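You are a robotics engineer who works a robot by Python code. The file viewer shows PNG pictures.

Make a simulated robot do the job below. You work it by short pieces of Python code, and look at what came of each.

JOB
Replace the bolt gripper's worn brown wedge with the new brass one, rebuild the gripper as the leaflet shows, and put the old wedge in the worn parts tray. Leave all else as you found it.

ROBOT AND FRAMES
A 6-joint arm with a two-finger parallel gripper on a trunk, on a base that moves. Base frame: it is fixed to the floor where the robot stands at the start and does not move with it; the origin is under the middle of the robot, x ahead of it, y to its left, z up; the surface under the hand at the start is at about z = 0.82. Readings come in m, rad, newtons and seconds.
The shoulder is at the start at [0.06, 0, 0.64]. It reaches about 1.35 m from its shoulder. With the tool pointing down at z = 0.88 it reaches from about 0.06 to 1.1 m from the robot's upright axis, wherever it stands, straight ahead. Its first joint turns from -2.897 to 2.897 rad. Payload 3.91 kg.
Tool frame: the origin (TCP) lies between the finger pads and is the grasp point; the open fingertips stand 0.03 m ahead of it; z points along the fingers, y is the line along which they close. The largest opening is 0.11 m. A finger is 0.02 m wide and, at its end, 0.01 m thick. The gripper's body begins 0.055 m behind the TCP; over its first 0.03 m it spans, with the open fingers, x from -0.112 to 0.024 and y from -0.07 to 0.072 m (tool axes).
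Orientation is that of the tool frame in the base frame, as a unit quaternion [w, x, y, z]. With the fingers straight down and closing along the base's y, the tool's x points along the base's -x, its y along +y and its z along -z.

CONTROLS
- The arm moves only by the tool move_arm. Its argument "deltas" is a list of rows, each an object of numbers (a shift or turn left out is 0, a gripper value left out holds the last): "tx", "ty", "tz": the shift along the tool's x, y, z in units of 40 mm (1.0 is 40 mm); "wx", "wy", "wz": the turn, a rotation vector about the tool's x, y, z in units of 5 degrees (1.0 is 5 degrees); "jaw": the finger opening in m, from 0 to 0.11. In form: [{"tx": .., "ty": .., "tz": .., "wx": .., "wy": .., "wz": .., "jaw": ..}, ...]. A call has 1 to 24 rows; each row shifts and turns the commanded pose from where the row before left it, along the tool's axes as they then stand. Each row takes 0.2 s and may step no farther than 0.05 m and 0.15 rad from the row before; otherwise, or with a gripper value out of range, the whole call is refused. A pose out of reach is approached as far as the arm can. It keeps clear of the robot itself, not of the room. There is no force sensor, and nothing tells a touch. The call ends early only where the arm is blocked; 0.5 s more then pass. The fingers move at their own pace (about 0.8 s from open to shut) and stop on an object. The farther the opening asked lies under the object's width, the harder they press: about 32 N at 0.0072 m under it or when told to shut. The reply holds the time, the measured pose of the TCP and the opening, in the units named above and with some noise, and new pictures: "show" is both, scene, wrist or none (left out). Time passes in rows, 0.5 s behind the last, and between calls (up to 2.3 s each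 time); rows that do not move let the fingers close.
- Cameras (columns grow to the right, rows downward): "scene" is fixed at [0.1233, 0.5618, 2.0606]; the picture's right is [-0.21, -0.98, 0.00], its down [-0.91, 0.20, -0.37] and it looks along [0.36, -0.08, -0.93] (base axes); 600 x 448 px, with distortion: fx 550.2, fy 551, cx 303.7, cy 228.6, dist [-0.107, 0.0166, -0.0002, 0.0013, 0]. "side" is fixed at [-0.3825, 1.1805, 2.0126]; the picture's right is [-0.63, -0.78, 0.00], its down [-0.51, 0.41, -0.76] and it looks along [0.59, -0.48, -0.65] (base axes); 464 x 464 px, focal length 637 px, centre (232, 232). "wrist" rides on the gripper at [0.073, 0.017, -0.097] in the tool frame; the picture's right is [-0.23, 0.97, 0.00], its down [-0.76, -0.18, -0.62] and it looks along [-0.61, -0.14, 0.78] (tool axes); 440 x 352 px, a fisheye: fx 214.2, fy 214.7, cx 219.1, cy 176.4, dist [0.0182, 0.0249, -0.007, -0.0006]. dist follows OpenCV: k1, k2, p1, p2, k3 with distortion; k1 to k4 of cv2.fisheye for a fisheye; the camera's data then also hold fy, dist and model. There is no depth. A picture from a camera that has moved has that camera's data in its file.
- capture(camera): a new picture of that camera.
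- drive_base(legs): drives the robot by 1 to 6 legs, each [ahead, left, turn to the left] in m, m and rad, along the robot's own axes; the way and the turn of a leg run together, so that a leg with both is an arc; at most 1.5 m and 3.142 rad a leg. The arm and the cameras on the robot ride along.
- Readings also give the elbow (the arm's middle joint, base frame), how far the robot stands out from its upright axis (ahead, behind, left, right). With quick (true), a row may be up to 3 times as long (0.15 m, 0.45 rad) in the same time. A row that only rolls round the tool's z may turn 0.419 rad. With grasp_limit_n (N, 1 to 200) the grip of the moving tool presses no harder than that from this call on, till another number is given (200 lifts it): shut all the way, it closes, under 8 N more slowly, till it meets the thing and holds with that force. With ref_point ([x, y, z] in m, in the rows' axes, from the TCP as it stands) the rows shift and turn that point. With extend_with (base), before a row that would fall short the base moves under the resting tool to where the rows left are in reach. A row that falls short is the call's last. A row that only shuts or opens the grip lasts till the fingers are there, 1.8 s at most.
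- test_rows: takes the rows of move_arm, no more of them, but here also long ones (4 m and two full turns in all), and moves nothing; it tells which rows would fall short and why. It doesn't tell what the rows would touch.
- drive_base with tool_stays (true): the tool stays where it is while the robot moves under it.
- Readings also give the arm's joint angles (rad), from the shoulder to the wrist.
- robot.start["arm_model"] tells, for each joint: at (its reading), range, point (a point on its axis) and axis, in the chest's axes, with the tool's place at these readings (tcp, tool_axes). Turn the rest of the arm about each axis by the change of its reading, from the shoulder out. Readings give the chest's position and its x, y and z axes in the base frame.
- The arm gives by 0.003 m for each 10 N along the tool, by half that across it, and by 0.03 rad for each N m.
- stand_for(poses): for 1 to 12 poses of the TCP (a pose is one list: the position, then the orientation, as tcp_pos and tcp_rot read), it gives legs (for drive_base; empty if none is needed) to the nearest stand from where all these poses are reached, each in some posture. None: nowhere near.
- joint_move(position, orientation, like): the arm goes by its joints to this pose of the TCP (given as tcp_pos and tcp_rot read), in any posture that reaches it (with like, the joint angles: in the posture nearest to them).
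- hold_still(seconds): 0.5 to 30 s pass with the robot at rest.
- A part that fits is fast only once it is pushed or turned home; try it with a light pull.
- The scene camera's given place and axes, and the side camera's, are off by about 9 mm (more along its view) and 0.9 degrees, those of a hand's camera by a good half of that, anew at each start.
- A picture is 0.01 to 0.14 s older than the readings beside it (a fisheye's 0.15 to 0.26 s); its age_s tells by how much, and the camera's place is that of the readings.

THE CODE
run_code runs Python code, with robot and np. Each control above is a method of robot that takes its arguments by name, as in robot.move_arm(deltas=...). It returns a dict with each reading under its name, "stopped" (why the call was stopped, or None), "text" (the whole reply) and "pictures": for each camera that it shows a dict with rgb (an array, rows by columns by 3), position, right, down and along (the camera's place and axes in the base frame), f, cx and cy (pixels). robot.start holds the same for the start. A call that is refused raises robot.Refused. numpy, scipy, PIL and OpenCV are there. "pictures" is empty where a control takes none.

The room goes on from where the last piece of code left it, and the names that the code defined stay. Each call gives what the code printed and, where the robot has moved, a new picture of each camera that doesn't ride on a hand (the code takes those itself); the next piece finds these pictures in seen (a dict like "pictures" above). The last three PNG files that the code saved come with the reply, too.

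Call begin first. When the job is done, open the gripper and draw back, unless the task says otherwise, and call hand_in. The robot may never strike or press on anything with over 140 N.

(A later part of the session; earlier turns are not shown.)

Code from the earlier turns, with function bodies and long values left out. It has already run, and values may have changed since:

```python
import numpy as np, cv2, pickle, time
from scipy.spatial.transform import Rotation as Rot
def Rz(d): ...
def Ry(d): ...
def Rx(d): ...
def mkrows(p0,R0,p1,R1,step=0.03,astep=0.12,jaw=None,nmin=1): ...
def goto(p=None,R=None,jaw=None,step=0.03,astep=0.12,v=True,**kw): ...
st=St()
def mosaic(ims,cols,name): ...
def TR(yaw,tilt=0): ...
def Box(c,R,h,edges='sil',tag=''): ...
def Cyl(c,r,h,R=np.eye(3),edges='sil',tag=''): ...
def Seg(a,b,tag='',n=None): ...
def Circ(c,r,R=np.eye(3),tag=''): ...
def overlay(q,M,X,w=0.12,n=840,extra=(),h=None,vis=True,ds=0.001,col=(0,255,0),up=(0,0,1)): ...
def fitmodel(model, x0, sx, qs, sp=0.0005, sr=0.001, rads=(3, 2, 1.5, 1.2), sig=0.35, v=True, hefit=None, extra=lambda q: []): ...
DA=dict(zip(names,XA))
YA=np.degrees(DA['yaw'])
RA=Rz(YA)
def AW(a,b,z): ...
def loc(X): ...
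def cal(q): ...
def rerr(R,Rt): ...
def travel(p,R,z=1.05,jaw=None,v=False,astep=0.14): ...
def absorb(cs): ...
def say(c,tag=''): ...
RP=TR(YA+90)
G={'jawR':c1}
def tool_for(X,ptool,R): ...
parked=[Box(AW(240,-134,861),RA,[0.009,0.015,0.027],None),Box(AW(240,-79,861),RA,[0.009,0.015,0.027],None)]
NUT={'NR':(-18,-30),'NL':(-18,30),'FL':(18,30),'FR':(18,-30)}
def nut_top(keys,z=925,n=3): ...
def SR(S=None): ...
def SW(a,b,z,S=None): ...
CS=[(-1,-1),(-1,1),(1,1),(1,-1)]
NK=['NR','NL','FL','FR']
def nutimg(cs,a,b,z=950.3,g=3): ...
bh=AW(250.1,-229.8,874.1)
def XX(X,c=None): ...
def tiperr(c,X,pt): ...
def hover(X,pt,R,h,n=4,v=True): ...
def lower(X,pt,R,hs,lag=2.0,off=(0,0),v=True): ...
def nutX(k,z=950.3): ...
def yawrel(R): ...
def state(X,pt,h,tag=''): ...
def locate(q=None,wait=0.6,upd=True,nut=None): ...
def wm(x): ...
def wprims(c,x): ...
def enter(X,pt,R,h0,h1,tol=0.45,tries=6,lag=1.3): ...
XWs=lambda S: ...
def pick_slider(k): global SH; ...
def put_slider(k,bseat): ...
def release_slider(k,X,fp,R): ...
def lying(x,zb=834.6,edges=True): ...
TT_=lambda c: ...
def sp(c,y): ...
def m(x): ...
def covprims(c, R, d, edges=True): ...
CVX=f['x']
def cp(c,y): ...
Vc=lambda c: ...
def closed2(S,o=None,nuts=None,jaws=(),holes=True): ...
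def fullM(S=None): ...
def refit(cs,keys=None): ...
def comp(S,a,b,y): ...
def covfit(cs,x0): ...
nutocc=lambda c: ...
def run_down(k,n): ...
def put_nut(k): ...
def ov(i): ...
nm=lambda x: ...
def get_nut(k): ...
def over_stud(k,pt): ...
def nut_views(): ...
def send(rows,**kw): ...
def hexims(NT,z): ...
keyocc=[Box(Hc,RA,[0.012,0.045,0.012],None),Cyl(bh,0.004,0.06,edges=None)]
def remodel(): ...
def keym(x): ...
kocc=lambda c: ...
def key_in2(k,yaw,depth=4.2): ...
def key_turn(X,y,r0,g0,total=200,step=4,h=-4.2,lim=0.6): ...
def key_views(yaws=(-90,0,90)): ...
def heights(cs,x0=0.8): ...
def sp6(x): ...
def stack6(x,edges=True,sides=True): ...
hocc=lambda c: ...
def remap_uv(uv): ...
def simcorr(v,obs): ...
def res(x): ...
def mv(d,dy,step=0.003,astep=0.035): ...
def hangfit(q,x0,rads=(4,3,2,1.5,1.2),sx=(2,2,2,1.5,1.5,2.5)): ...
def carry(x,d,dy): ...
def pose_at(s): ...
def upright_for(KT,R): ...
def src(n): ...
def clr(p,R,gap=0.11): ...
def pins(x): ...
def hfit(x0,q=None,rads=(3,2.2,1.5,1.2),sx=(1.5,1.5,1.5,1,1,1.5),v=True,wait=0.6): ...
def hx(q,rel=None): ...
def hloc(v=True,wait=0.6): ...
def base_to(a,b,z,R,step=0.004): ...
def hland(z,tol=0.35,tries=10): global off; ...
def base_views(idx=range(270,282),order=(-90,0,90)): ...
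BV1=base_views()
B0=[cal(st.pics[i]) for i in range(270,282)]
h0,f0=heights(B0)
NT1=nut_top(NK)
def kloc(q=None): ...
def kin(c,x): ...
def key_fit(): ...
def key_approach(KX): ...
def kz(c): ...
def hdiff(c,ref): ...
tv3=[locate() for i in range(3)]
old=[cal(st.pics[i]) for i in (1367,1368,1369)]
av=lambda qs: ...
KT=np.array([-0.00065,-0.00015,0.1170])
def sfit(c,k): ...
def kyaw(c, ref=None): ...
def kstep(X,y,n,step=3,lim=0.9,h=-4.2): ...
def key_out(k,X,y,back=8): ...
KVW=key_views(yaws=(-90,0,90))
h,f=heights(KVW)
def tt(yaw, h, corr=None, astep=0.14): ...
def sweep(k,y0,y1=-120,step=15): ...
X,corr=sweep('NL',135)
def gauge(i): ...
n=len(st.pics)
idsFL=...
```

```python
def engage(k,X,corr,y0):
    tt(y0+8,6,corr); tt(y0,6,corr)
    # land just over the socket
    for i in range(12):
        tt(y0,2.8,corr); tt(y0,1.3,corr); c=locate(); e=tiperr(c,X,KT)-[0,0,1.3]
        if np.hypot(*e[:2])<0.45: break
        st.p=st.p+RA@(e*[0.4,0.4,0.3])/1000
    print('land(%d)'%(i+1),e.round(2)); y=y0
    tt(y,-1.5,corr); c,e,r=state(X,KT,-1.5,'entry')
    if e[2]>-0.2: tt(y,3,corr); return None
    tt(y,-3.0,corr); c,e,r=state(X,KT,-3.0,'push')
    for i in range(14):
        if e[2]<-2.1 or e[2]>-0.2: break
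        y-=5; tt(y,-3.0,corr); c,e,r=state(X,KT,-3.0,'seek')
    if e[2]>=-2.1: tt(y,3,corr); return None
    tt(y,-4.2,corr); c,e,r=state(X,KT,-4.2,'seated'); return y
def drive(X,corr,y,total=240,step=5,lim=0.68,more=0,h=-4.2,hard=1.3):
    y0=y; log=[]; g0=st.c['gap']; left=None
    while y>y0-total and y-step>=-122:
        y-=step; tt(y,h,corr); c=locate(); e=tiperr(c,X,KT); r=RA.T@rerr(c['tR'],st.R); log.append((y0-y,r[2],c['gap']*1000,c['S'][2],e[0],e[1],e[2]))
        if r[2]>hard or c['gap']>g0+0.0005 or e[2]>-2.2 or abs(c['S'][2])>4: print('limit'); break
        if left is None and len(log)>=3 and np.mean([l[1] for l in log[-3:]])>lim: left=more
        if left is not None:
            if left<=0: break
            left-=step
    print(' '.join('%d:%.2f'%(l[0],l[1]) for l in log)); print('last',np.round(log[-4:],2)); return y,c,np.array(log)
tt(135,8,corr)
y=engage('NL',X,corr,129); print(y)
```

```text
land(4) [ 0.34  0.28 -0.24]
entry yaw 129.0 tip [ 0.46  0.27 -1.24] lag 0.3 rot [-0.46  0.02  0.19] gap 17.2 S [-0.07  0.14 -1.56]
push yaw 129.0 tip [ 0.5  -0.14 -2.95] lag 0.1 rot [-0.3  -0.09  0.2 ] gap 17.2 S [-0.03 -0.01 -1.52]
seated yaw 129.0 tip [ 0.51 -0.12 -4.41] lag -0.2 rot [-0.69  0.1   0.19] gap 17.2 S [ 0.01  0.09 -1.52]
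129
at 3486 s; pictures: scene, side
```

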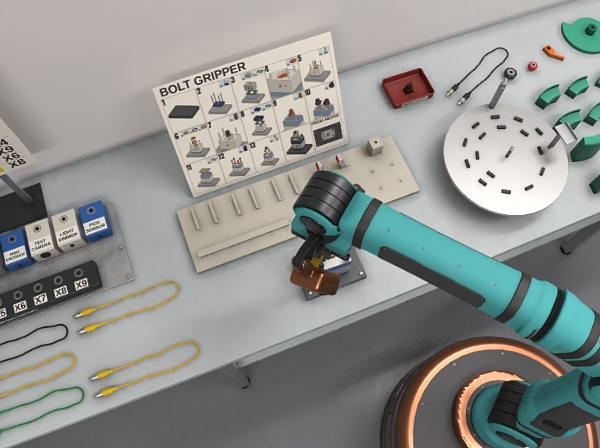

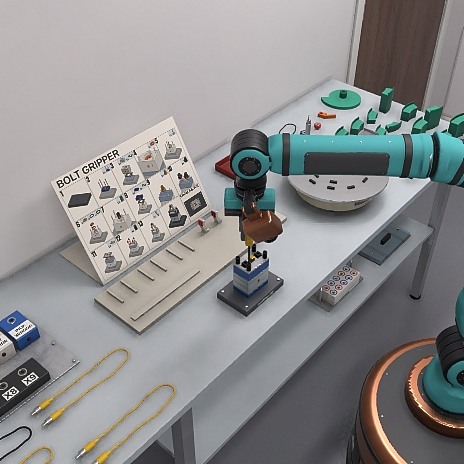

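```python
y_start=y
y,c,LNL=drive(X,corr,y,total=250,lim=0.68,more=0)
```

```text
5:0.07 10:-0.02 15:0.20 20:0.06 25:0.02 30:0.05 35:0.02 40:0.07 45:0.06 50:0.23 55:0.22 60:0.21 65:0.23 70:0.27 75:0.31 80:0.31 85:0.41 90:0.39 95:0.26 100:0.40 105:0.54 110:0.24 115:0.40 120:0.45 125:0.34 130:0.63 135:0.58 140:0.61 145:0.54 150:0.56 155:0.52 160:0.62 165:0.63 170:0.93
last [[155.     0.52  17.2   -1.65  -0.16   0.47  -4.82]
 [160.     0.62  17.2   -1.41  -0.03   0.49  -4.88]
 [165.     0.63  17.2   -1.44   0.06   0.58  -4.61]
 [170.     0.93  17.2   -1.28   0.03   0.61  -4.55]]
at 3531 s; pictures: scene, side
```

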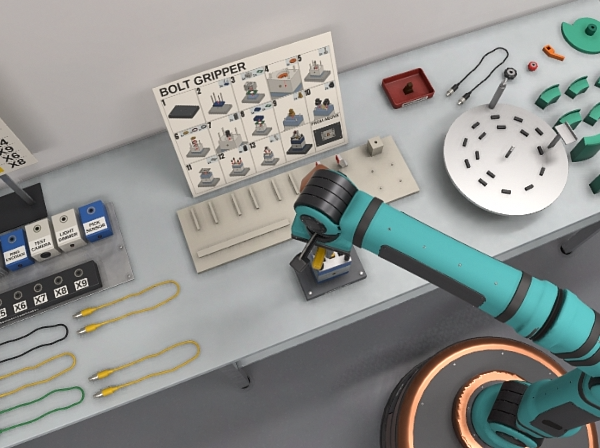

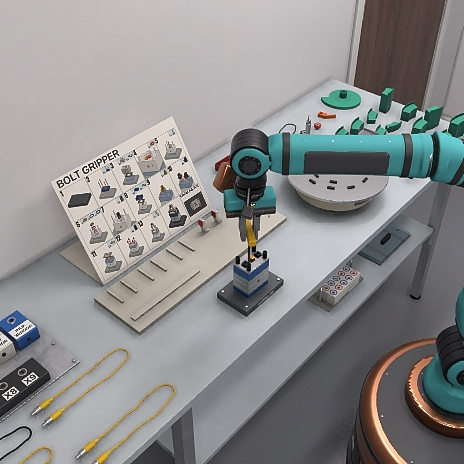

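```python
y,c,L2=drive(X,corr,y,total=45,step=4,lim=0.92,more=0,hard=1.25); print('total',y_start-y)
```

```text
4:0.73 8:0.70 12:0.71 16:0.67 20:0.60 24:1.03 28:0.95 32:0.61 36:0.63 40:0.62 44:0.65 48:0.80
last [[36.    0.63 17.2  -1.55  0.19  0.29 -4.29]
 [40.    0.62 17.2  -1.74  0.18  0.26 -4.6 ]
 [44.    0.65 17.2  -2.24  0.13  0.05 -4.51]
 [48.    0.8  17.2  -1.98  0.2  -0.08 -4.33]]
total 218
at 3546 s; pictures: scene, side
```

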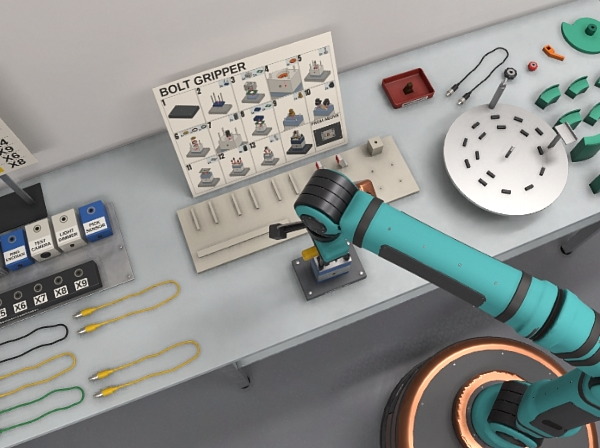

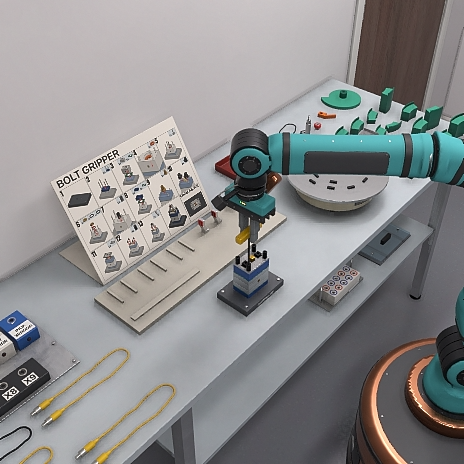

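```python
def key_out2(k,X,corr,y,back=8):
    for d in (back/2,back):
        tt(y+d,-4.2,corr); c,e,r=state(X,KT,-4.2,'back')
    y+=back; z0=sfit(c,k)[0]; h=e[2]; wig=0
    while h<2.5:
        h1=h+1.5; tt(y,h1,corr); c,e,r=state(X,KT,h1,'up'); dz,x=sfit(c,k); print('    stack dz %.2f'%(dz-z0),x.round(1))
        if e[2]-h1<-1.7 or dz-z0>1.5:
            wig+=1
            if wig>4: tt(y,min(h,e[2]),corr); print('STUCK'); return y,False
            d=(3,-6,8,-10)[wig-1]; y+=d; tt(y,h,corr); c,e,r=state(X,KT,h,'wiggle'); continue
        h=h1
    tt(y,6,corr); c,e,r=state(X,KT,6,'out'); dz,x=sfit(c,k); print('    stack dz %.2f'%(dz-z0),x.round(1))
    return y,(dz-z0)<1.8
y,ok=key_out2('NL',X,corr,y); print(ok)
```

```text
back yaw -85.0 tip [ 0.12 -0.06 -4.7 ] lag -0.5 rot [-0.11  0.1   0.44] gap 17.2 S [ 0.13  0.44 -1.89]
back yaw -81.0 tip [ 0.08  0.06 -4.71] lag -0.5 rot [-0.12  0.1   0.18] gap 17.2 S [ 0.24  0.36 -1.94]
up yaw -81.0 tip [ 0.08  0.04 -4.62] lag -1.4 rot [-0.24  0.21  0.18] gap 17.2 S [ 0.34  0.34 -2.  ]
    stack dz -0.04 [  0.4   0.3 839.4  -0.1   0.1  -1.7]
up yaw -81.0 tip [ 0.44  0.35 -2.95] lag -1.2 rot [-0.32  0.43  0.17] gap 17.2 S [ 0.43  0.6  -1.55]
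    stack dz 0.90 [  0.5   0.7 840.5  -0.2   0.   -1.6]
up yaw -81.0 tip [1.95 1.18 0.01] lag 0.2 rot [0.14 0.13 0.1 ] gap 17.2 S [ 0.35  0.66 -1.84]
    stack dz 0.16 [  0.3   0.9 839.6   0.1   0.1  -1.8]
up yaw -81.0 tip [1.89 1.66 1.4 ] lag 0.1 rot [0.16 0.04 0.09] gap 17.2 S [ 0.24  0.75 -1.65]
    stack dz 0.02 [  0.3   1.  839.4   0.2   0.1  -1.7]
up yaw -81.0 tip [1.27 0.98 2.84] lag 0.0 rot [0.21 0.04 0.12] gap 17.2 S [ 0.33  0.6  -1.82]
    stack dz -0.53 [  0.4   0.9 838.6   0.5   0.2  -1.7]
out yaw -81.0 tip [0.42 1.78 6.48] lag 0.5 rot [0.17 0.06 0.13] gap 17.2 S [ 0.33  0.6  -1.47]
    stack dz 1.21 [  0.3   0.4 840.9  -0.4  -0.   -1.5]
True
at 3556 s; pictures: scene, side
```

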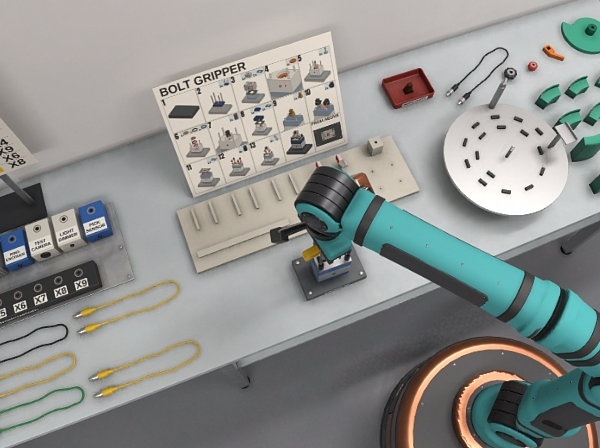

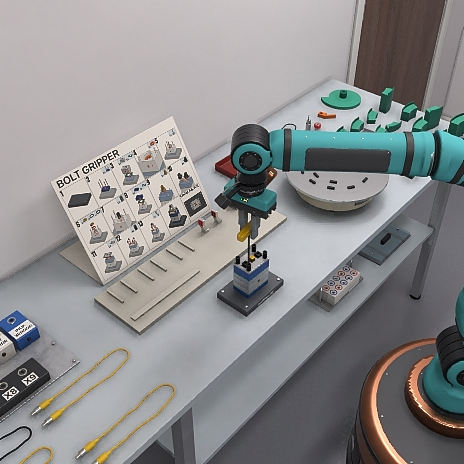

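```python
goto(st.p+[0,0,0.008],v=False,step=0.004); c=locate(); print(sfit(c,'NL'))
def key_home():
    travel(tool_for(bh,KT,RP)+[0,0,0.015],RP,z=1.09); c=hover(bh,KT,RP,4,3)
    c,ok=enter(bh,KT,RP,1.5,-3,tol=0.6)
    if not ok: return False
    c,ok=lower(bh,KT,RP,[-8,-20,-32,-38,-40,-41.5,-43],lag=1.2)
    e=tiperr(c,bh,KT)
    if e[2]>-38: return False
    goto(tool_for(st.X0,KT,RP)+[0,0,(e[2]-0.3)/1000],RP,v=False)
    send([{'jaw':0.021}]); send([{'jaw':0.035}]); st.keyin=True; st.extra=lambda c:[]; remodel()
    goto(st.p+[0,0,0.045],v=False,step=0.015); return True
print(key_home())
```

```text
(np.float64(-1.5500000000000682), array([  0.5064,   0.8597, 838.7725,   0.2881,   0.0996,  -1.1626]))
hover mean [-0.48 -0.7   0.25] sd [0.05 0.21 0.54] rot [-0.03  0.21  0.19] 298 [0.16 0.18 0.23] S [ 0.39  0.57 -1.51]
land(1) [ 0.44  0.27 -0.16]
h -3 tip [ 0.15  0.76 -3.09] lag -0.1 rot [-0.03  0.15  0.18] gap 17.2 S [ 0.39  0.57 -1.51]
h -8 tip [-0.59  0.09 -8.27] lag -0.3 rot [0.03 0.15 0.06] gap 17.2 S [ 0.39  0.57 -1.51]
h -20 tip [  0.35   0.84 -20.86] lag -0.9 rot [-0.25  0.11  0.1 ] gap 17.2 S [ 0.39  0.57 -1.51]
h -32 tip [ -0.25  -0.31 -32.16] lag -0.2 rot [0.03 0.07 0.15] gap 17.2 S [ 0.39  0.57 -1.51]
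h -38 tip [  0.37  -0.45 -38.49] lag -0.5 rot [-0.    0.12  0.09] gap 17.2 S [ 0.39  0.57 -1.51]
h -40 tip [  0.02  -0.19 -40.83] lag -0.8 rot [0.02 0.17 0.1 ] gap 17.2 S [ 0.39  0.57 -1.51]
h -41.5 tip [  0.46  -0.27 -40.71] lag 0.8 rot [0.01 0.19 0.15] gap 17.2 S [ 0.39  0.57 -1.51]
h -43 tip [  0.51  -0.34 -40.69] lag 2.3 rot [-0.05 -0.    0.12] gap 17.2 S [ 0.39  0.57 -1.51]
True
at 3585 s; pictures: scene, side
```

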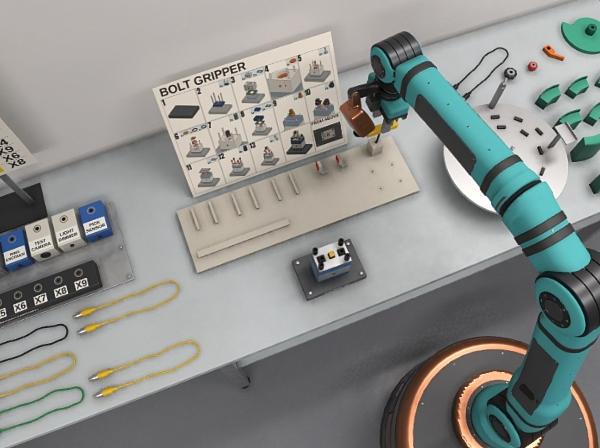

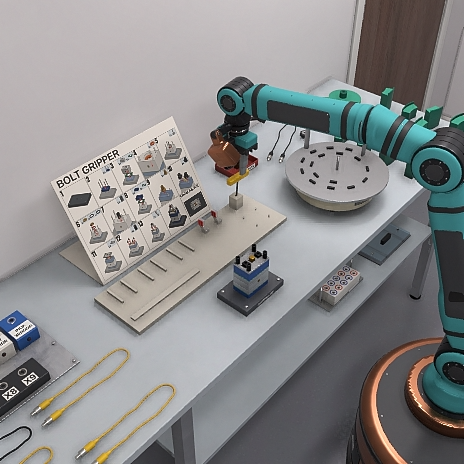

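```python
travel(AW(0,0,1030),RP,z=1.03,jaw=0.11); c=locate(); absorb([c])
BV2=base_views(order=(90,0,-90))
h2,f=heights(BV2); print(h2)
h1,f=heights(BV1); print(h1); print(h0)
NT2=nut_top(NK)
mosaic(hexims(NT1,950.7)+hexims(NT2,950.7),4,'a.png'); print(st.S)
```

```text
[ -0.06  -0.31  -1.08 932.11   0.37   0.38  -1.45   0.89   0.85   0.8    1.  ]
[  0.16   0.29   0.3  932.2    0.01   0.39  -0.21   0.86   1.1    1.06   1.  ]
[ -0.16   0.08   0.2  931.84   0.02  -0.08   0.12   0.64   0.62   0.54   0.55]
[-0.2009  0.4605 -1.367 ]
at 3653 s; pictures: scene, side, a.png
```

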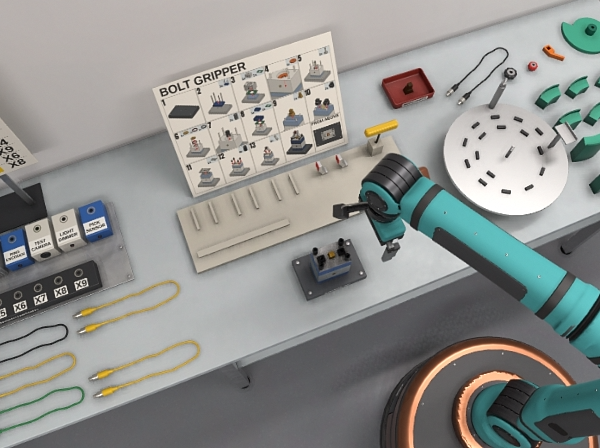

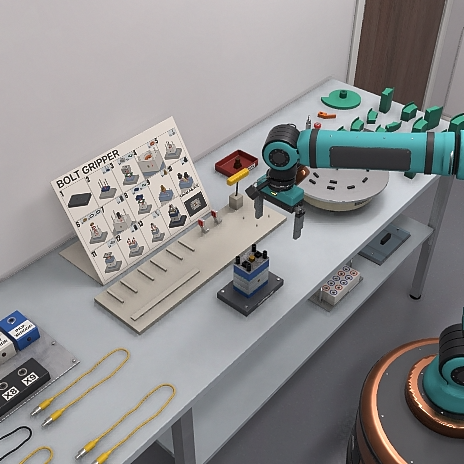

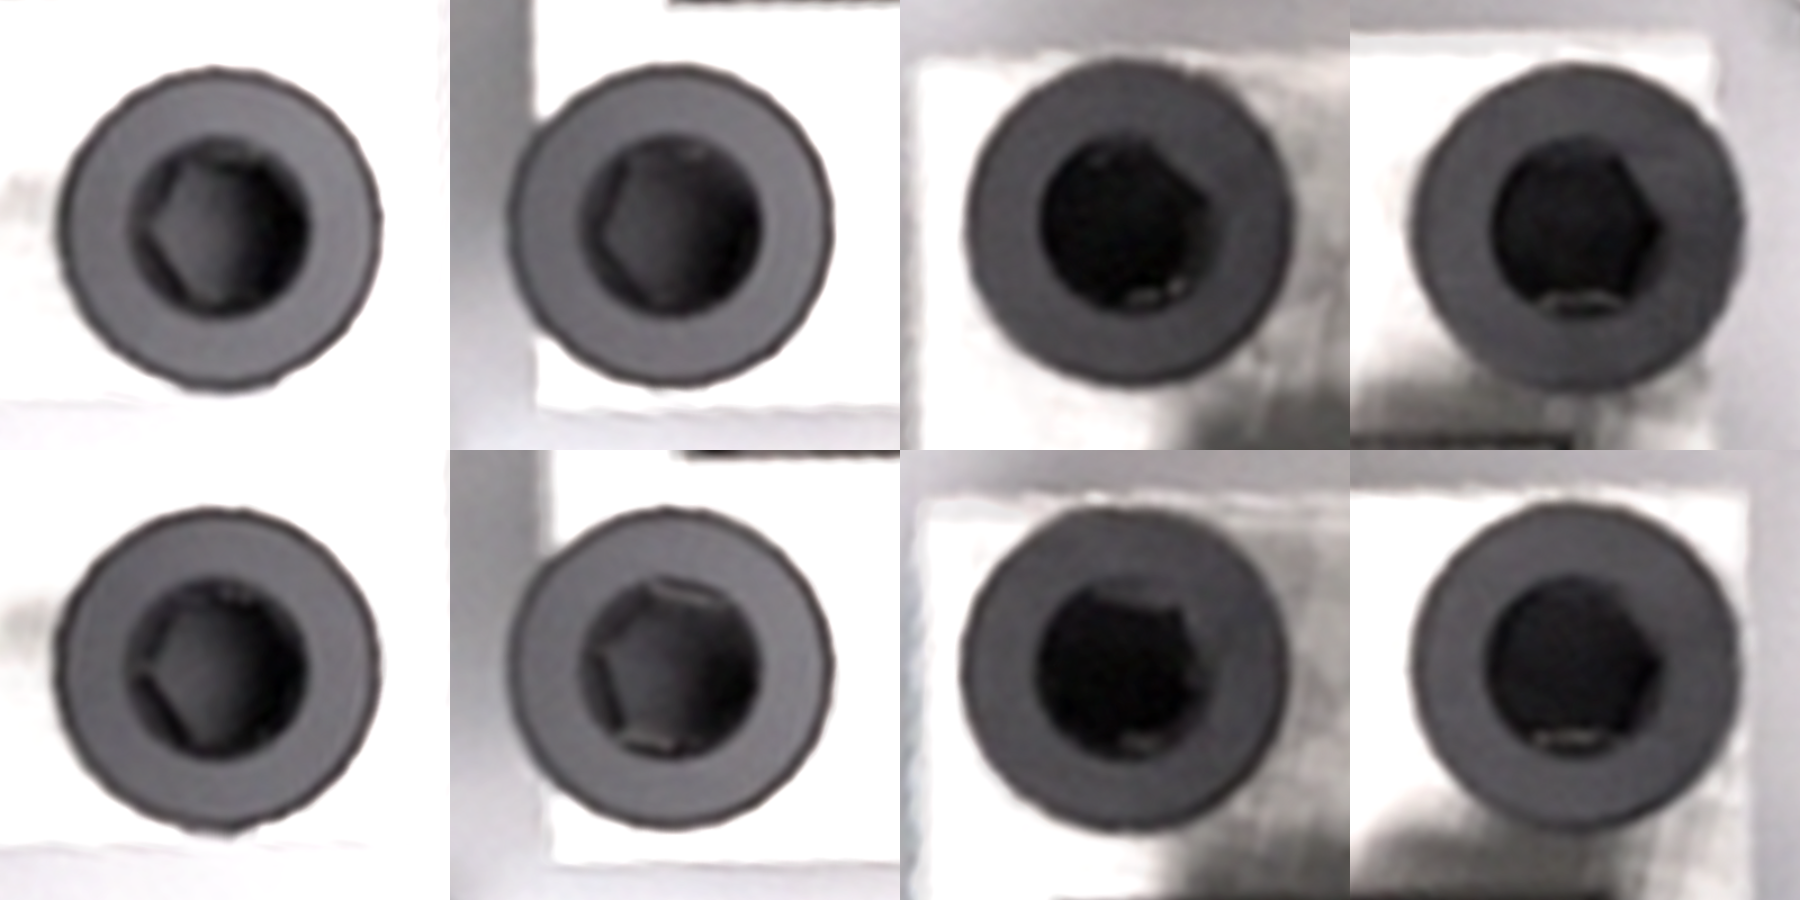

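```python
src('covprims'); print(CVX)
def zfit(cs):
    S0=cs[0]['S'] if 'S' in cs[0] else np.array([0,-0.1,0.1])
    names=['a','b','yaw','ca','cb','cy','cz','rx','ry','Ra','Rb','Rz','La','Lb','Lz','Wa','Wb','Wz','n0','n1','n2','n3','z3','z2','z1','ba','bb','by']
    x0=np.r_[S0,S0,932,0,0,-0.2,-23.8,938.6,-0.3,22,938.6,-0.3,-0.8,942.6,[0.8]*4,926.9,900.7,855.5,S0]
    def m(x):
        o=dict(zip(names,x)); S=x[:3]; Sb=x[25:28]
        M=[Box(AW(0,0,830.47),RA,[DA['pa'],DA['pb'],.01],'top','plate'),Box(SW(0,0,883,Sb),SR(Sb),np.array([25.7,37.6,42.5])/1000,None)]
        M+=covprims(AW(o['ca'],o['cb'],o['cz']),RA@Rz(o['cy'])@Rx(o['rx'])@Ry(o['ry']),CVX[4:])[:1]
        for i,(sa,sb) in enumerate(CS): M.append(Cyl(SW(sa*17.91,sb*29.89,931.3+x[18+i],S),0.00572,0.01896,edges='all',tag='nut'))
        for p_ in 'RL': M.append(Box(SW(o[p_+'a'],o[p_+'b'],o[p_+'z']-3.8,S),SR(S),np.array([6.92,6.85,3.8])/1000,'nobot','boss')); M.append(Circ(SW(o[p_+'a'],o[p_+'b'],o[p_+'z'],S),0.00335))
        M.append(Box(SW(o['Wa'],o['Wb'],o['Wz']-5.8,S),SR(S),np.array([5.8,5.8,5.8])/1000,'nobot','post'))
        for i in range(4):
            (a0,b0),(a1,b1)=CS[i],CS[(i+1)%4]; n=SR(Sb)@np.array([a0+a1,b0+b1,0])/2
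            for z in (o['z1'],o['z2'],o['z3']): M.append(Seg(SW(a0*25.8,b0*37.7,z,Sb),SW(a1*25.8,b1*37.7,z,Sb),'z',n))
        return M+st.BM+list(parked)+keyocc
    f=fitmodel(m,x0,np.ones(len(x0)),cs,rads=(3,2,1.5,1.2),v=False); print({k:round(float(v),2) for k,v in zip(names,f['x'])}); print('   cam dz',np.round(f['d'][:,2]*1000,2)); return f
fz=[zfit([cal(st.pics[q['id']]) if False else q for q in cs]) for cs in (B0,BV1,BV2)]
```

```text
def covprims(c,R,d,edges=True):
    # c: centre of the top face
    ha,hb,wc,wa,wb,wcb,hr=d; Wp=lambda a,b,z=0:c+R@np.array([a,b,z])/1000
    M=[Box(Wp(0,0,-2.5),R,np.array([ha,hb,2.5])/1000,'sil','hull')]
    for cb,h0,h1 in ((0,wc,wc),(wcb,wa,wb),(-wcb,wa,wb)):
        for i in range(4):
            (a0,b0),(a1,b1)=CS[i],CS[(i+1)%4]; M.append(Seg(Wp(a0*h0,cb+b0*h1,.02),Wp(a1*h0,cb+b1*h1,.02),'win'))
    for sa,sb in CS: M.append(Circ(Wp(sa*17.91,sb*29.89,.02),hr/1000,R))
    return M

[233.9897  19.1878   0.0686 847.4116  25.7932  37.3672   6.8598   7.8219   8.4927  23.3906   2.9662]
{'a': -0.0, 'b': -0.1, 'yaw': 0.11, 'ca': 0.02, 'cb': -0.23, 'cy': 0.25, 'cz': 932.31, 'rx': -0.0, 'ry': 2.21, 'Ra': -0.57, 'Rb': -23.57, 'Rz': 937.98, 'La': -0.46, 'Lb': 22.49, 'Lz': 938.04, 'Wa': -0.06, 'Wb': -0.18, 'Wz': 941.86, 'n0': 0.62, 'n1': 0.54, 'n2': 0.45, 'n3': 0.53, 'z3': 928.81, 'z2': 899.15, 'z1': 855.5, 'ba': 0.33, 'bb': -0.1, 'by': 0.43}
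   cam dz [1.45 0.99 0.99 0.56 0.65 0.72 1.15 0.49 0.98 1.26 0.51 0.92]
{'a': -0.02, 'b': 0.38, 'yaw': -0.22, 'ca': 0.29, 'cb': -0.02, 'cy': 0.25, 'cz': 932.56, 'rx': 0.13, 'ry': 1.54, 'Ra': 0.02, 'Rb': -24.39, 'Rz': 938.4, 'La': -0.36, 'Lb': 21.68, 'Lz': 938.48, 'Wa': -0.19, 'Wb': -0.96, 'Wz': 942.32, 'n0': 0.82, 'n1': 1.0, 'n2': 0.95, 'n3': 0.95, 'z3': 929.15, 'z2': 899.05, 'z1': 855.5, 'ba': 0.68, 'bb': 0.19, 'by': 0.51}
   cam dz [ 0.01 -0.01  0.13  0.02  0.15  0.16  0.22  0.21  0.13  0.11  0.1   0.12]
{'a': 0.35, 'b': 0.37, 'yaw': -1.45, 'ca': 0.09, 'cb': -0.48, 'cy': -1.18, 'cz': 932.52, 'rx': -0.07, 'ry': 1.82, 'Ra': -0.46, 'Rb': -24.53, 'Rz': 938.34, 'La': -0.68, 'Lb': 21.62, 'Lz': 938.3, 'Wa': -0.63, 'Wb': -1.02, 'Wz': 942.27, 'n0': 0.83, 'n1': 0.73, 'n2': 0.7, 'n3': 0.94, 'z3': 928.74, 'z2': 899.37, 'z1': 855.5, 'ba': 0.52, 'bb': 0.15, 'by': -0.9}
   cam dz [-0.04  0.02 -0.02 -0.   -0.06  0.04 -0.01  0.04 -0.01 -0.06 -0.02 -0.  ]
at 3653 s; pictures: none, as the robot has not moved
```

```python
def loose(ids,S0,nh):
    out=[]; nh0=dict(st.nh); st.nh.update({k:nh for k in NK})
    for i in ids:
        q=cal(st.pics[i])
        for it in range(2):
            f=fitmodel(fullM,S0,np.array([0.5,0.5,1.5]),[q],v=False,rads=(3,2.2,1.5,1.2),sp=0.002,sr=0.001); q=f['cams'][0]
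        q['S']=f['x'][:3]; out.append(q)
    st.nh.update(nh0); return out
sets={'B0':loose(range(270,282),np.array([0,-0.1,0.1]),0.8),'BV1':loose([q['id'] for q in BV1],np.array([0,0.4,-0.2]),0.8),'BV2':loose([q['id'] for q in BV2],np.array([0.35,0.4,-1.4]),0.8)}
for k,cs in sets.items():
    print(k,heights(cs)[0]); zfit(cs)
```

```text
B0 [ -0.09   0.08   0.21 932.03   0.11  -0.09   0.12   0.88   0.9    0.74   0.76]
{'a': 0.08, 'b': -0.09, 'yaw': 0.11, 'ca': 0.04, 'cb': -0.2, 'cy': 0.22, 'cz': 932.42, 'rx': -0.04, 'ry': 1.71, 'Ra': -0.59, 'Rb': -23.55, 'Rz': 938.22, 'La': -0.48, 'Lb': 22.49, 'Lz': 938.25, 'Wa': -0.07, 'Wb': -0.17, 'Wz': 942.07, 'n0': 0.84, 'n1': 0.8, 'n2': 0.63, 'n3': 0.72, 'z3': 928.91, 'z2': 899.12, 'z1': 855.5, 'ba': 0.41, 'bb': 0.32, 'by': 0.46}
   cam dz [-0.1  -0.11 -0.17 -0.11 -0.07  0.08 -0.11  0.12 -0.06 -0.08 -0.05 -0.14]
BV1 [  0.17   0.28   0.31 932.22   0.02   0.38  -0.21   0.87   1.13   1.06   1.02]
{'a': 0.0, 'b': 0.37, 'yaw': -0.22, 'ca': 0.32, 'cb': -0.03, 'cy': 0.26, 'cz': 932.59, 'rx': 0.13, 'ry': 1.66, 'Ra': 0.01, 'Rb': -24.39, 'Rz': 938.42, 'La': -0.36, 'Lb': 21.68, 'Lz': 938.49, 'Wa': -0.18, 'Wb': -0.95, 'Wz': 942.32, 'n0': 0.84, 'n1': 1.01, 'n2': 0.97, 'n3': 0.98, 'z3': 929.14, 'z2': 899.03, 'z1': 855.5, 'ba': 0.69, 'bb': 0.07, 'by': 0.52}
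   cam dz [ 0.04 -0.01  0.06 -0.03  0.16  0.23  0.12  0.18  0.08  0.08  0.06  0.09]
BV2 [ -0.02  -0.32  -1.07 932.13   0.41   0.37  -1.44   0.94   0.91   0.85   1.04]
{'a': 0.38, 'b': 0.35, 'yaw': -1.45, 'ca': 0.14, 'cb': -0.48, 'cy': -1.15, 'cz': 932.61, 'rx': -0.11, 'ry': 2.07, 'Ra': -0.47, 'Rb': -24.52, 'Rz': 938.4, 'La': -0.69, 'Lb': 21.62, 'Lz': 938.35, 'Wa': -0.63, 'Wb': -1.02, 'Wz': 942.31, 'n0': 0.88, 'n1': 0.81, 'n2': 0.74, 'n3': 1.0, 'z3': 928.7, 'z2': 899.36, 'z1': 855.5, 'ba': 0.56, 'bb': 0.29, 'by': -0.91}
   cam dz [-0.06 -0.09 -0.09 -0.09 -0.02  0.05  0.04  0.1  -0.12 -0.08 -0.03 -0.06]
at 3653 s; pictures: none, as the robot has not moved
```

```python
st.S=np.array([0.38,0.36,-1.44]); st.nh.update(NR=0.92,NL=0.9,FL=0.83,FR=1.03); remodel()
KX=key_fit(); c=key_approach(KX)
def key_take():
    global KT
    send([{'jaw':0.0}],grasp_limit_n=200)
    st.keyin=False; st.extra=kocc; remodel(); c=locate(); say(c); G['key4']=c
    KT=np.array([0,0.0003,0.1170]); tip0=st.p+st.R@KT; XH=AW(250,-230,0); XH[2]=tip0[2]
    goto(tool_for(XH,KT,RP)+[0,0,0.002],RP,v=False,step=0.002,astep=0.03); P0=st.p.copy()
    for h in (3,12,25,32,5,32):
        goto(P0+[0,0,h/1000],RP,v=False,step=0.006); c=locate(); d=hdiff(c,G['key4']); print(h,loc(c['tp']),c['gap'],d)
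        if d[0]>600 or c['gap']<0.0168: print('slipped'); return None
    goto(P0+[0,0,0.052],RP,v=False,step=0.006); c=locate(); print(loc(c['tp']),c['gap'],hdiff(c,G['key4']))
    goto(AW(205,-215,1005),RP,v=False,step=0.015); return [locate() for i in range(3)]
tv4=key_take()
if tv4: mosaic([av(old),av(tv3),av(tv4)],3,'b.png')
```

```text
n 2296 mad px 0.14
[ 246.78 -233.26  940.45    2.24    0.29    0.19]
settle(14) [0.84 0.27 0.21] rot [-0.12 -0.11  0.38] S [ 0.38  0.36 -1.44]
[ 0.27  1.14 10.2 ]
 tcp [ 247.97 -233.26  950.52] cmd [ 247.51 -233.53  950.53] rot [-0.14 -0.3   0.41] yaw 90.61 gap 17.6 (240, 0.12)
3 [ 249.82 -230.2   955.17] 0.0175 (37, 3152)
12 [ 250.27 -230.12  964.27] 0.0175 (147, 3152)
25 [ 250.58 -230.07  976.08] 0.0171 (215, 3152)
32 [ 250.03 -231.2   983.71] 0.0171 (102, 3152)
5 [ 249.54 -230.47  958.33] 0.0168 (660, 3152)
slipped
at 3704 s; pictures: scene, side, a.png
```

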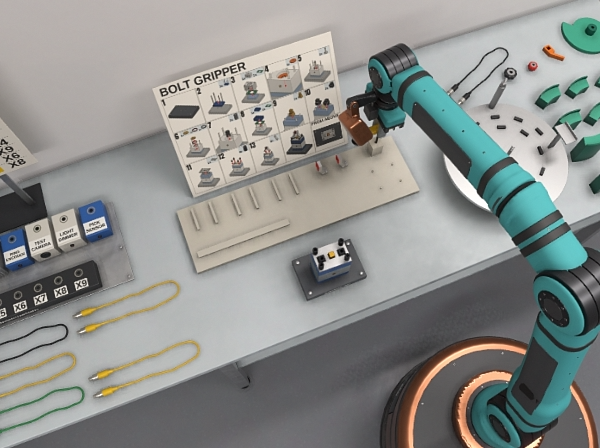

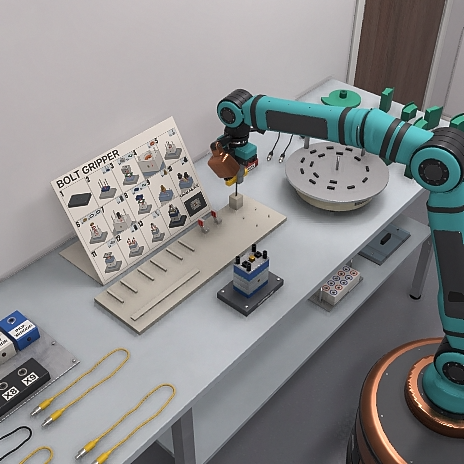

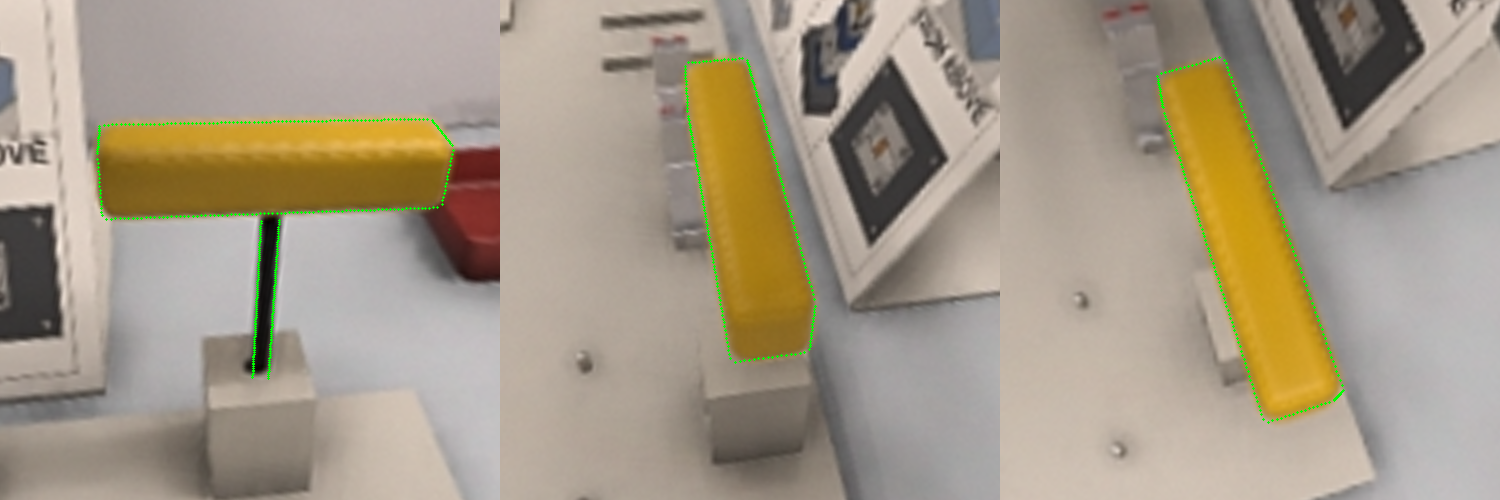

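```python
z=loc(st.p)[2]
for dz in (0,1.5,3,4.5,6,7.5,9):
    goto(AW(250.3,-230,z-dz),RP,v=False,step=0.002); c=locate(); print(dz,loc(c['tp']),c['gap'])
    if (c['tp']-st.p)[2]>0.0013: break
goto(st.p+[0,0,(c['tp']-st.p)[2]-0.0003],v=False); send([{'jaw':0.021}]); send([{'jaw':0.035}])
st.keyin=True; st.extra=lambda c:[]; remodel(); goto(st.p+[0,0,0.04],v=False)
def key_fit():
    KV=[]
    travel(AW(200,-227,1020),TR(YA,0),z=1.02,jaw=0.11); c=locate(); absorb([c])
    goto(AW(200,-227,985),TR(YA,35),v=False); KV.append(locate())
    goto(AW(200,-227,1020),TR(YA,0),v=False)
    travel(AW(251,-250,1020),RP,z=1.02); goto(AW(251,-255,985),TR(YA+90,38),v=False); KV.append(locate())
    goto(AW(251,-227,1000),RP,v=False); KV.append(locate())
    MB=closed2(st.S)+st.BM+list(parked); x=np.r_[250,-230,940.5,0,0,0]
    for it in range(2):
        f=fitmodel(lambda x:keym(x)+MB,x,np.array([3,3,1,1,1,3.]),KV,rads=(6,5,3.5,2.5,1.5,1.2) if it==0 else (2.5,1.5,1.2)); x=f['x'].copy(); print(x.round(2))
        if it==0: x[3]=-(x[1]+230)/1.47; x[4]=(x[0]-250)/1.47
    mosaic([overlay(q,keym(x),AW(250,-228,915),w=0.13,n=500) for q in f['cams']],3,'a.png'); return x
KX=key_fit()
```

```text
0 [ 249.5  -230.42  958.26] 0.0168
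1.5 [ 250.07 -230.55  958.22] 0.0168
n 2224 mad px 0.15
[ 250.57 -230.07  940.4    -0.26    0.01    0.2 ]
n 2233 mad px 0.15
[ 250.58 -230.07  940.39   -0.26    0.05    0.2 ]
at 3724 s; pictures: scene, side, a.png
```

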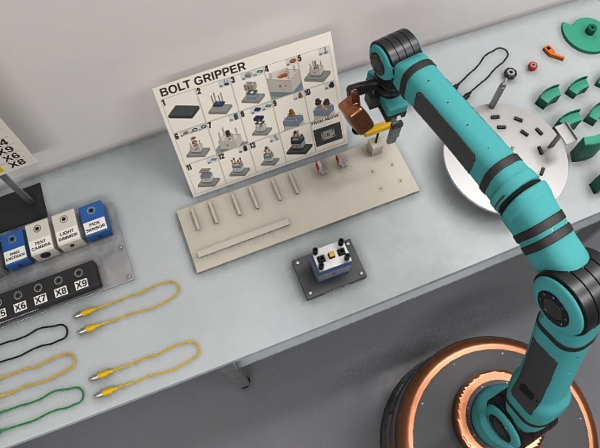

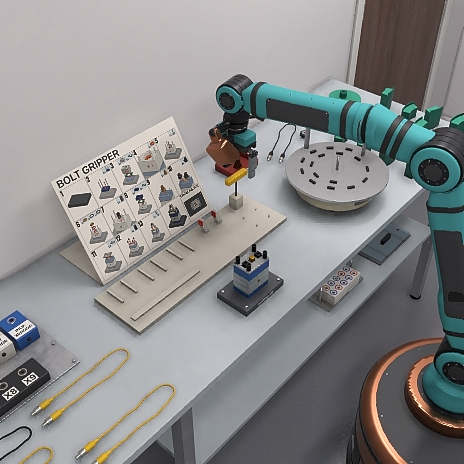

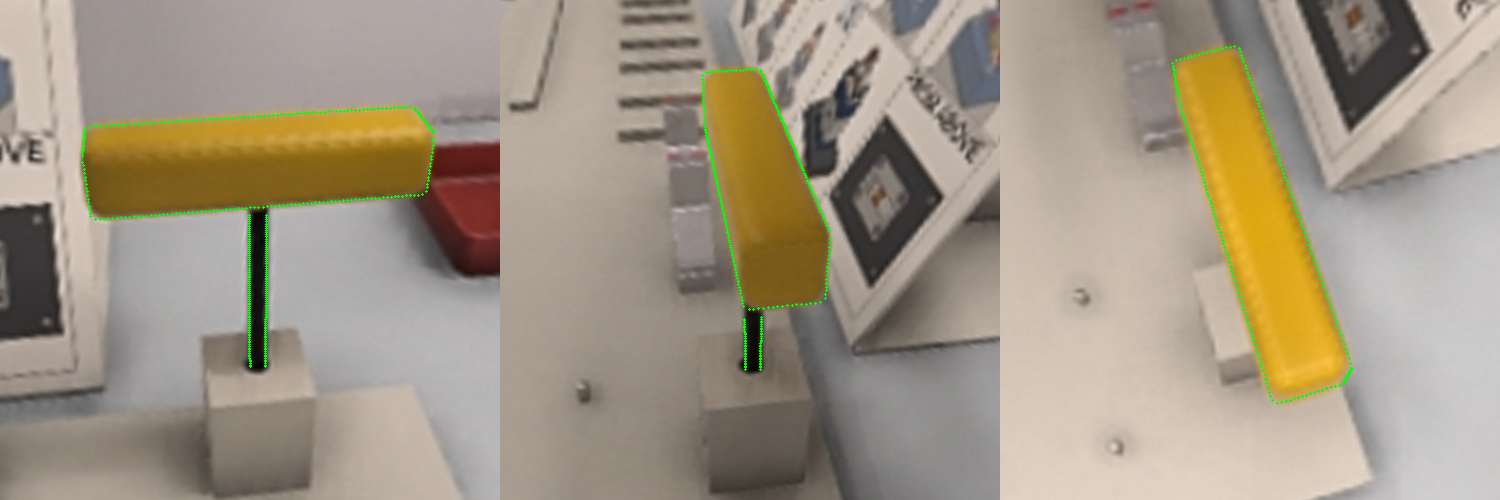

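```python
c=key_approach(KX)
tv4=key_take()
if tv4: mosaic([av(old),av(tv3),av(tv4)],3,'b.png')
```

```text
settle(6) [-0.02  0.21 -0.24] rot [-0.13 -0.01  0.1 ] S [ 0.38  0.36 -1.44]
[0.21 0.28 9.76]
 tcp [ 250.64 -230.05  950.06] cmd [ 250.88 -229.94  950.29] rot [ 0.23 -0.12  0.08] yaw 90.27 gap 17.2 (245, 0.11)
3 [ 251.01 -230.27  954.82] 0.0172 (78, 3147)
12 [ 251.22 -230.19  964.24] 0.0172 (82, 3147)
25 [ 250.99 -229.95  976.78] 0.0172 (105, 3147)
32 [ 250.54 -229.72  983.28] 0.0172 (115, 3147)
5 [ 250.91 -229.29  957.88] 0.0172 (121, 3147)
32 [ 251.64 -228.82  985.26] 0.0172 (79, 3147)
[ 251.23 -229.47 1003.91] 0.0172 (138, 3147)
at 3756 s; pictures: scene, side
```

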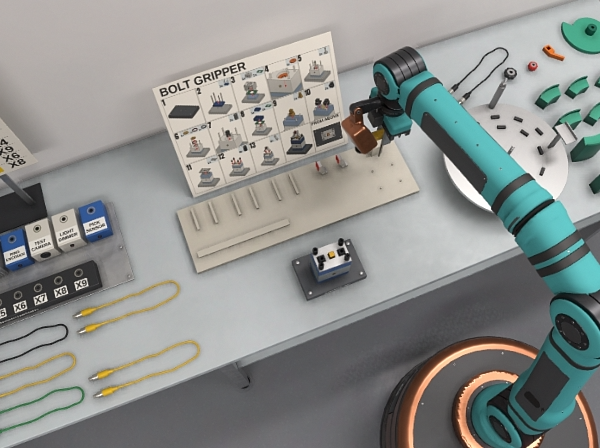

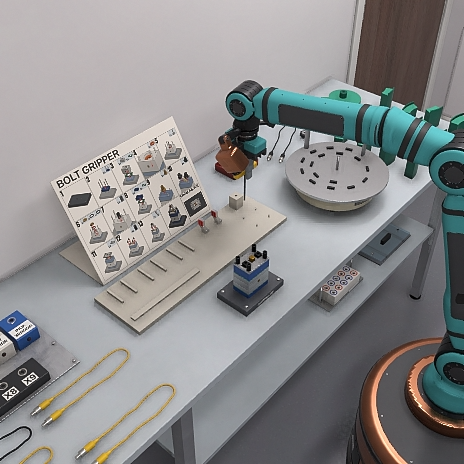

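```python
print(type(tv4),len(tv4) if tv4 else None)
mosaic([av(old),av(tv3),av(tv4)],3,'a.png')
```

```text
<class 'list'> 3
at 3756 s; pictures: none, as the robot has not moved
```

```python
mosaic([cv2.resize(av(q),(600,600)) for q in (old,tv3,tv4)],3,'a.png')
```

```text
at 3756 s; pictures: a.png
```

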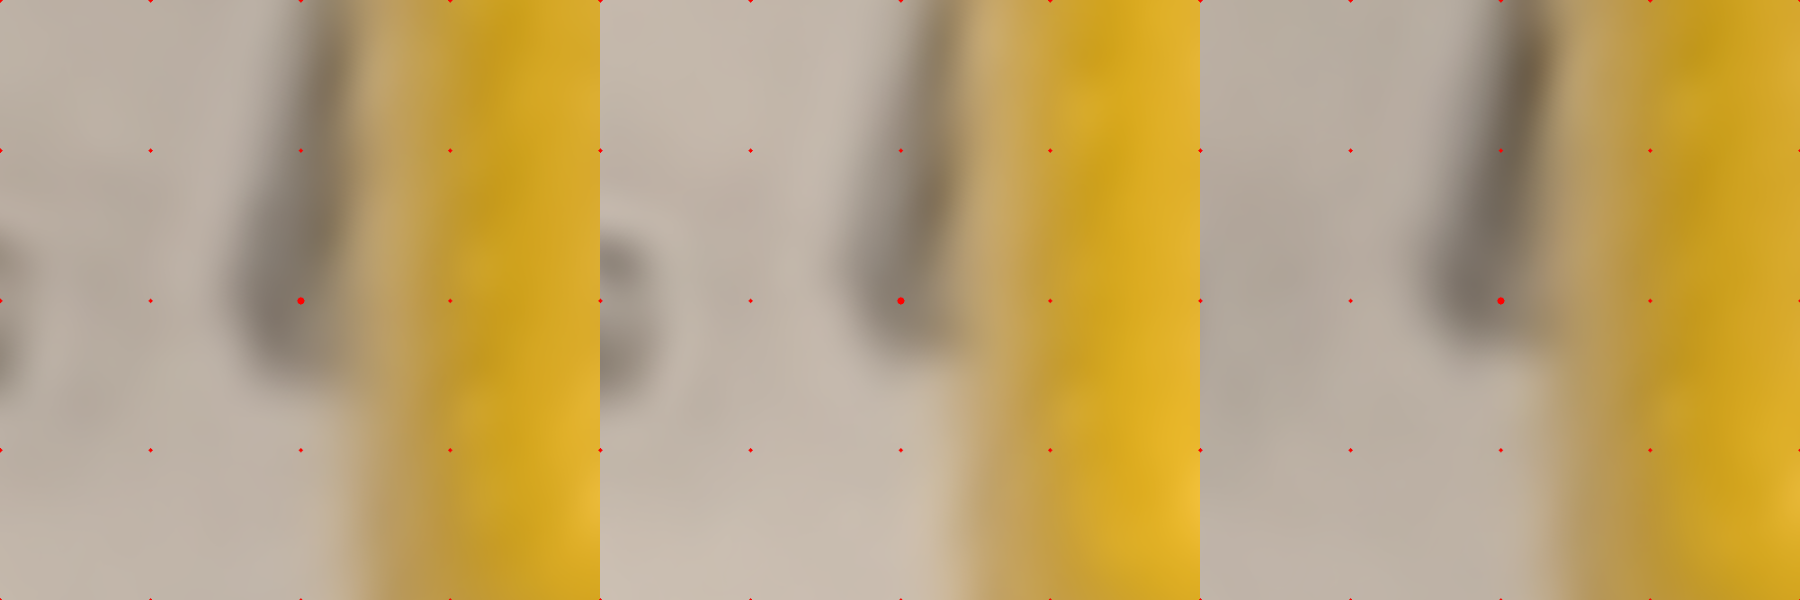

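```python
KT=np.array([-0.00085,0.00035,0.1170])
X,corr=sweep('FR',135,step=17)
tt(135,8,corr)
y=engage('FR',X,corr,122); print(y)
```

```text
hover mean [ 0.21 -0.17  0.57] sd [0.13 0.24 0.13] rot [-0.31  0.09 -0.04] 1324 [0.19 0.2  0.22] S [ 0.19 -0.42 -1.65]
[[ 135.     -1.02   -1.12    0.37   -0.07]
 [ 118.     -2.26    0.8    -0.87    0.1 ]
 [ 101.     -0.33    0.42   -0.2    -0.05]
 [  84.     -0.27    0.7    -0.59    0.1 ]
 [  67.     -1.52    0.21   -0.67   -0.05]
 [  50.     -2.04    1.88   -0.48    0.12]
 [  33.     -1.91    1.84   -1.46   -0.09]
 [  16.     -2.66    1.59   -1.22    0.13]
 [  -1.     -0.89    1.27   -1.23   -0.06]
 [ -18.     -1.22    1.53   -0.59   -0.15]
 [ -35.     -1.8     1.21   -0.03   -0.18]
 [ -52.     -1.65    1.61    0.6     0.09]
 [ -69.     -1.02    1.89   -0.66   -0.02]
 [ -86.     -0.96    2.35   -1.53   -0.12]
 [-103.     -0.46    2.75   -1.11    0.13]
 [-120.      0.37    2.7    -2.18   -0.09]]
resid [0.64 0.67 0.68 0.1 ]
land(7) [-0.33  0.27 -0.16]
entry yaw 122.0 tip [ 0.09  0.31 -1.43] lag 0.1 rot [-0.13  0.35 -0.18] gap 17.2 S [ 0.   -0.43 -1.3 ]
push yaw 122.0 tip [-0.18  0.62 -2.89] lag 0.1 rot [-0.13  0.44 -0.19] gap 17.2 S [-0.01 -0.41 -1.45]
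seated yaw 122.0 tip [-0.29  0.49 -3.93] lag 0.3 rot [-0.22  0.04 -0.21] gap 17.2 S [ 0.01 -0.44 -1.49]
122
at 3813 s; pictures: scene, side
```

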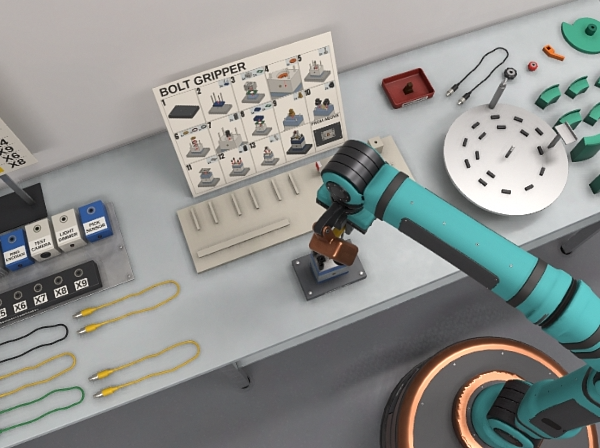

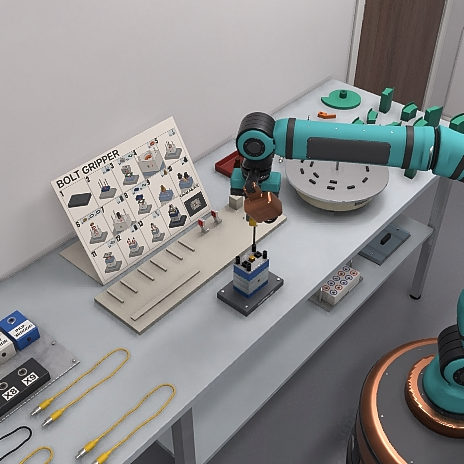

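```python
y_start=y
y,c,LFR=drive(X,corr,y,total=240,lim=0.75,more=0,hard=1.05); print('total',y_start-y)
```

```text
5:-0.23 10:-0.26 15:-0.13 20:-0.17 25:-0.20 30:-0.08 35:-0.14 40:-0.18 45:-0.09 50:-0.08 55:-0.05 60:-0.03 65:0.00 70:-0.09 75:-0.10 80:-0.15 85:-0.15 90:-0.18 95:-0.16 100:-0.01 105:0.18 110:0.04 115:-0.13 120:0.04 125:-0.06 130:0.12 135:0.39 140:0.00 145:0.05 150:0.11 155:0.02 160:0.05 165:0.20 170:0.21 175:0.01 180:0.07 185:0.27 190:0.11 195:0.08 200:0.59 205:0.39 210:0.26 215:0.22 220:0.19 225:0.20 230:0.19 235:0.67 240:0.47
last [[225.     0.2   17.2   -1.79   0.38   0.09  -4.28]
 [230.     0.19  17.2   -1.97   0.37   0.16  -4.29]
 [235.     0.67  17.2   -1.82   0.04   0.17  -4.52]
 [240.     0.47  17.4   -1.97   0.1    0.22  -4.5 ]]
total 240
at 3876 s; pictures: scene, side
```

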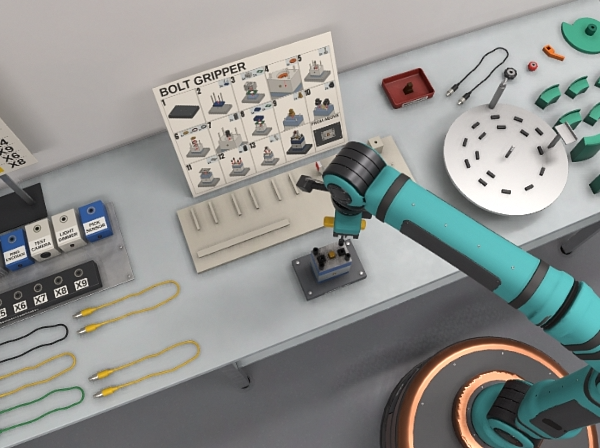

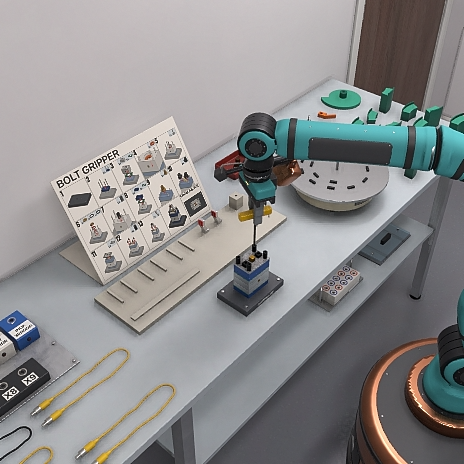

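```python
for i in range(2):
    y-=2; tt(y,-4.2,corr); c,e,r=state(X,KT,-4.2,'more'); print(kyaw(c))
print([ (kyaw(q),round(q['gap']*1000,1)) for q in st.pics[-10:]])
```

```text
more yaw -120.0 tip [ 0.11  0.21 -4.41] lag -0.2 rot [ 0.   -0.36  0.45] gap 17.4 S [-0.54 -0.56 -1.96]
27.64
more yaw -122.0 tip [ 0.15  0.26 -4.33] lag -0.1 rot [ 0.27 -0.41  0.45] gap 17.4 S [-0.5  -0.61 -2.05]
27.64
[(27.81, 17.2), (27.79, 17.2), (27.81, 17.2), (27.75, 17.2), (27.75, 17.2), (27.71, 17.2), (27.66, 17.2), (27.67, 17.4), (27.64, 17.4), (27.64, 17.4)]
at 3878 s; pictures: scene, side
```

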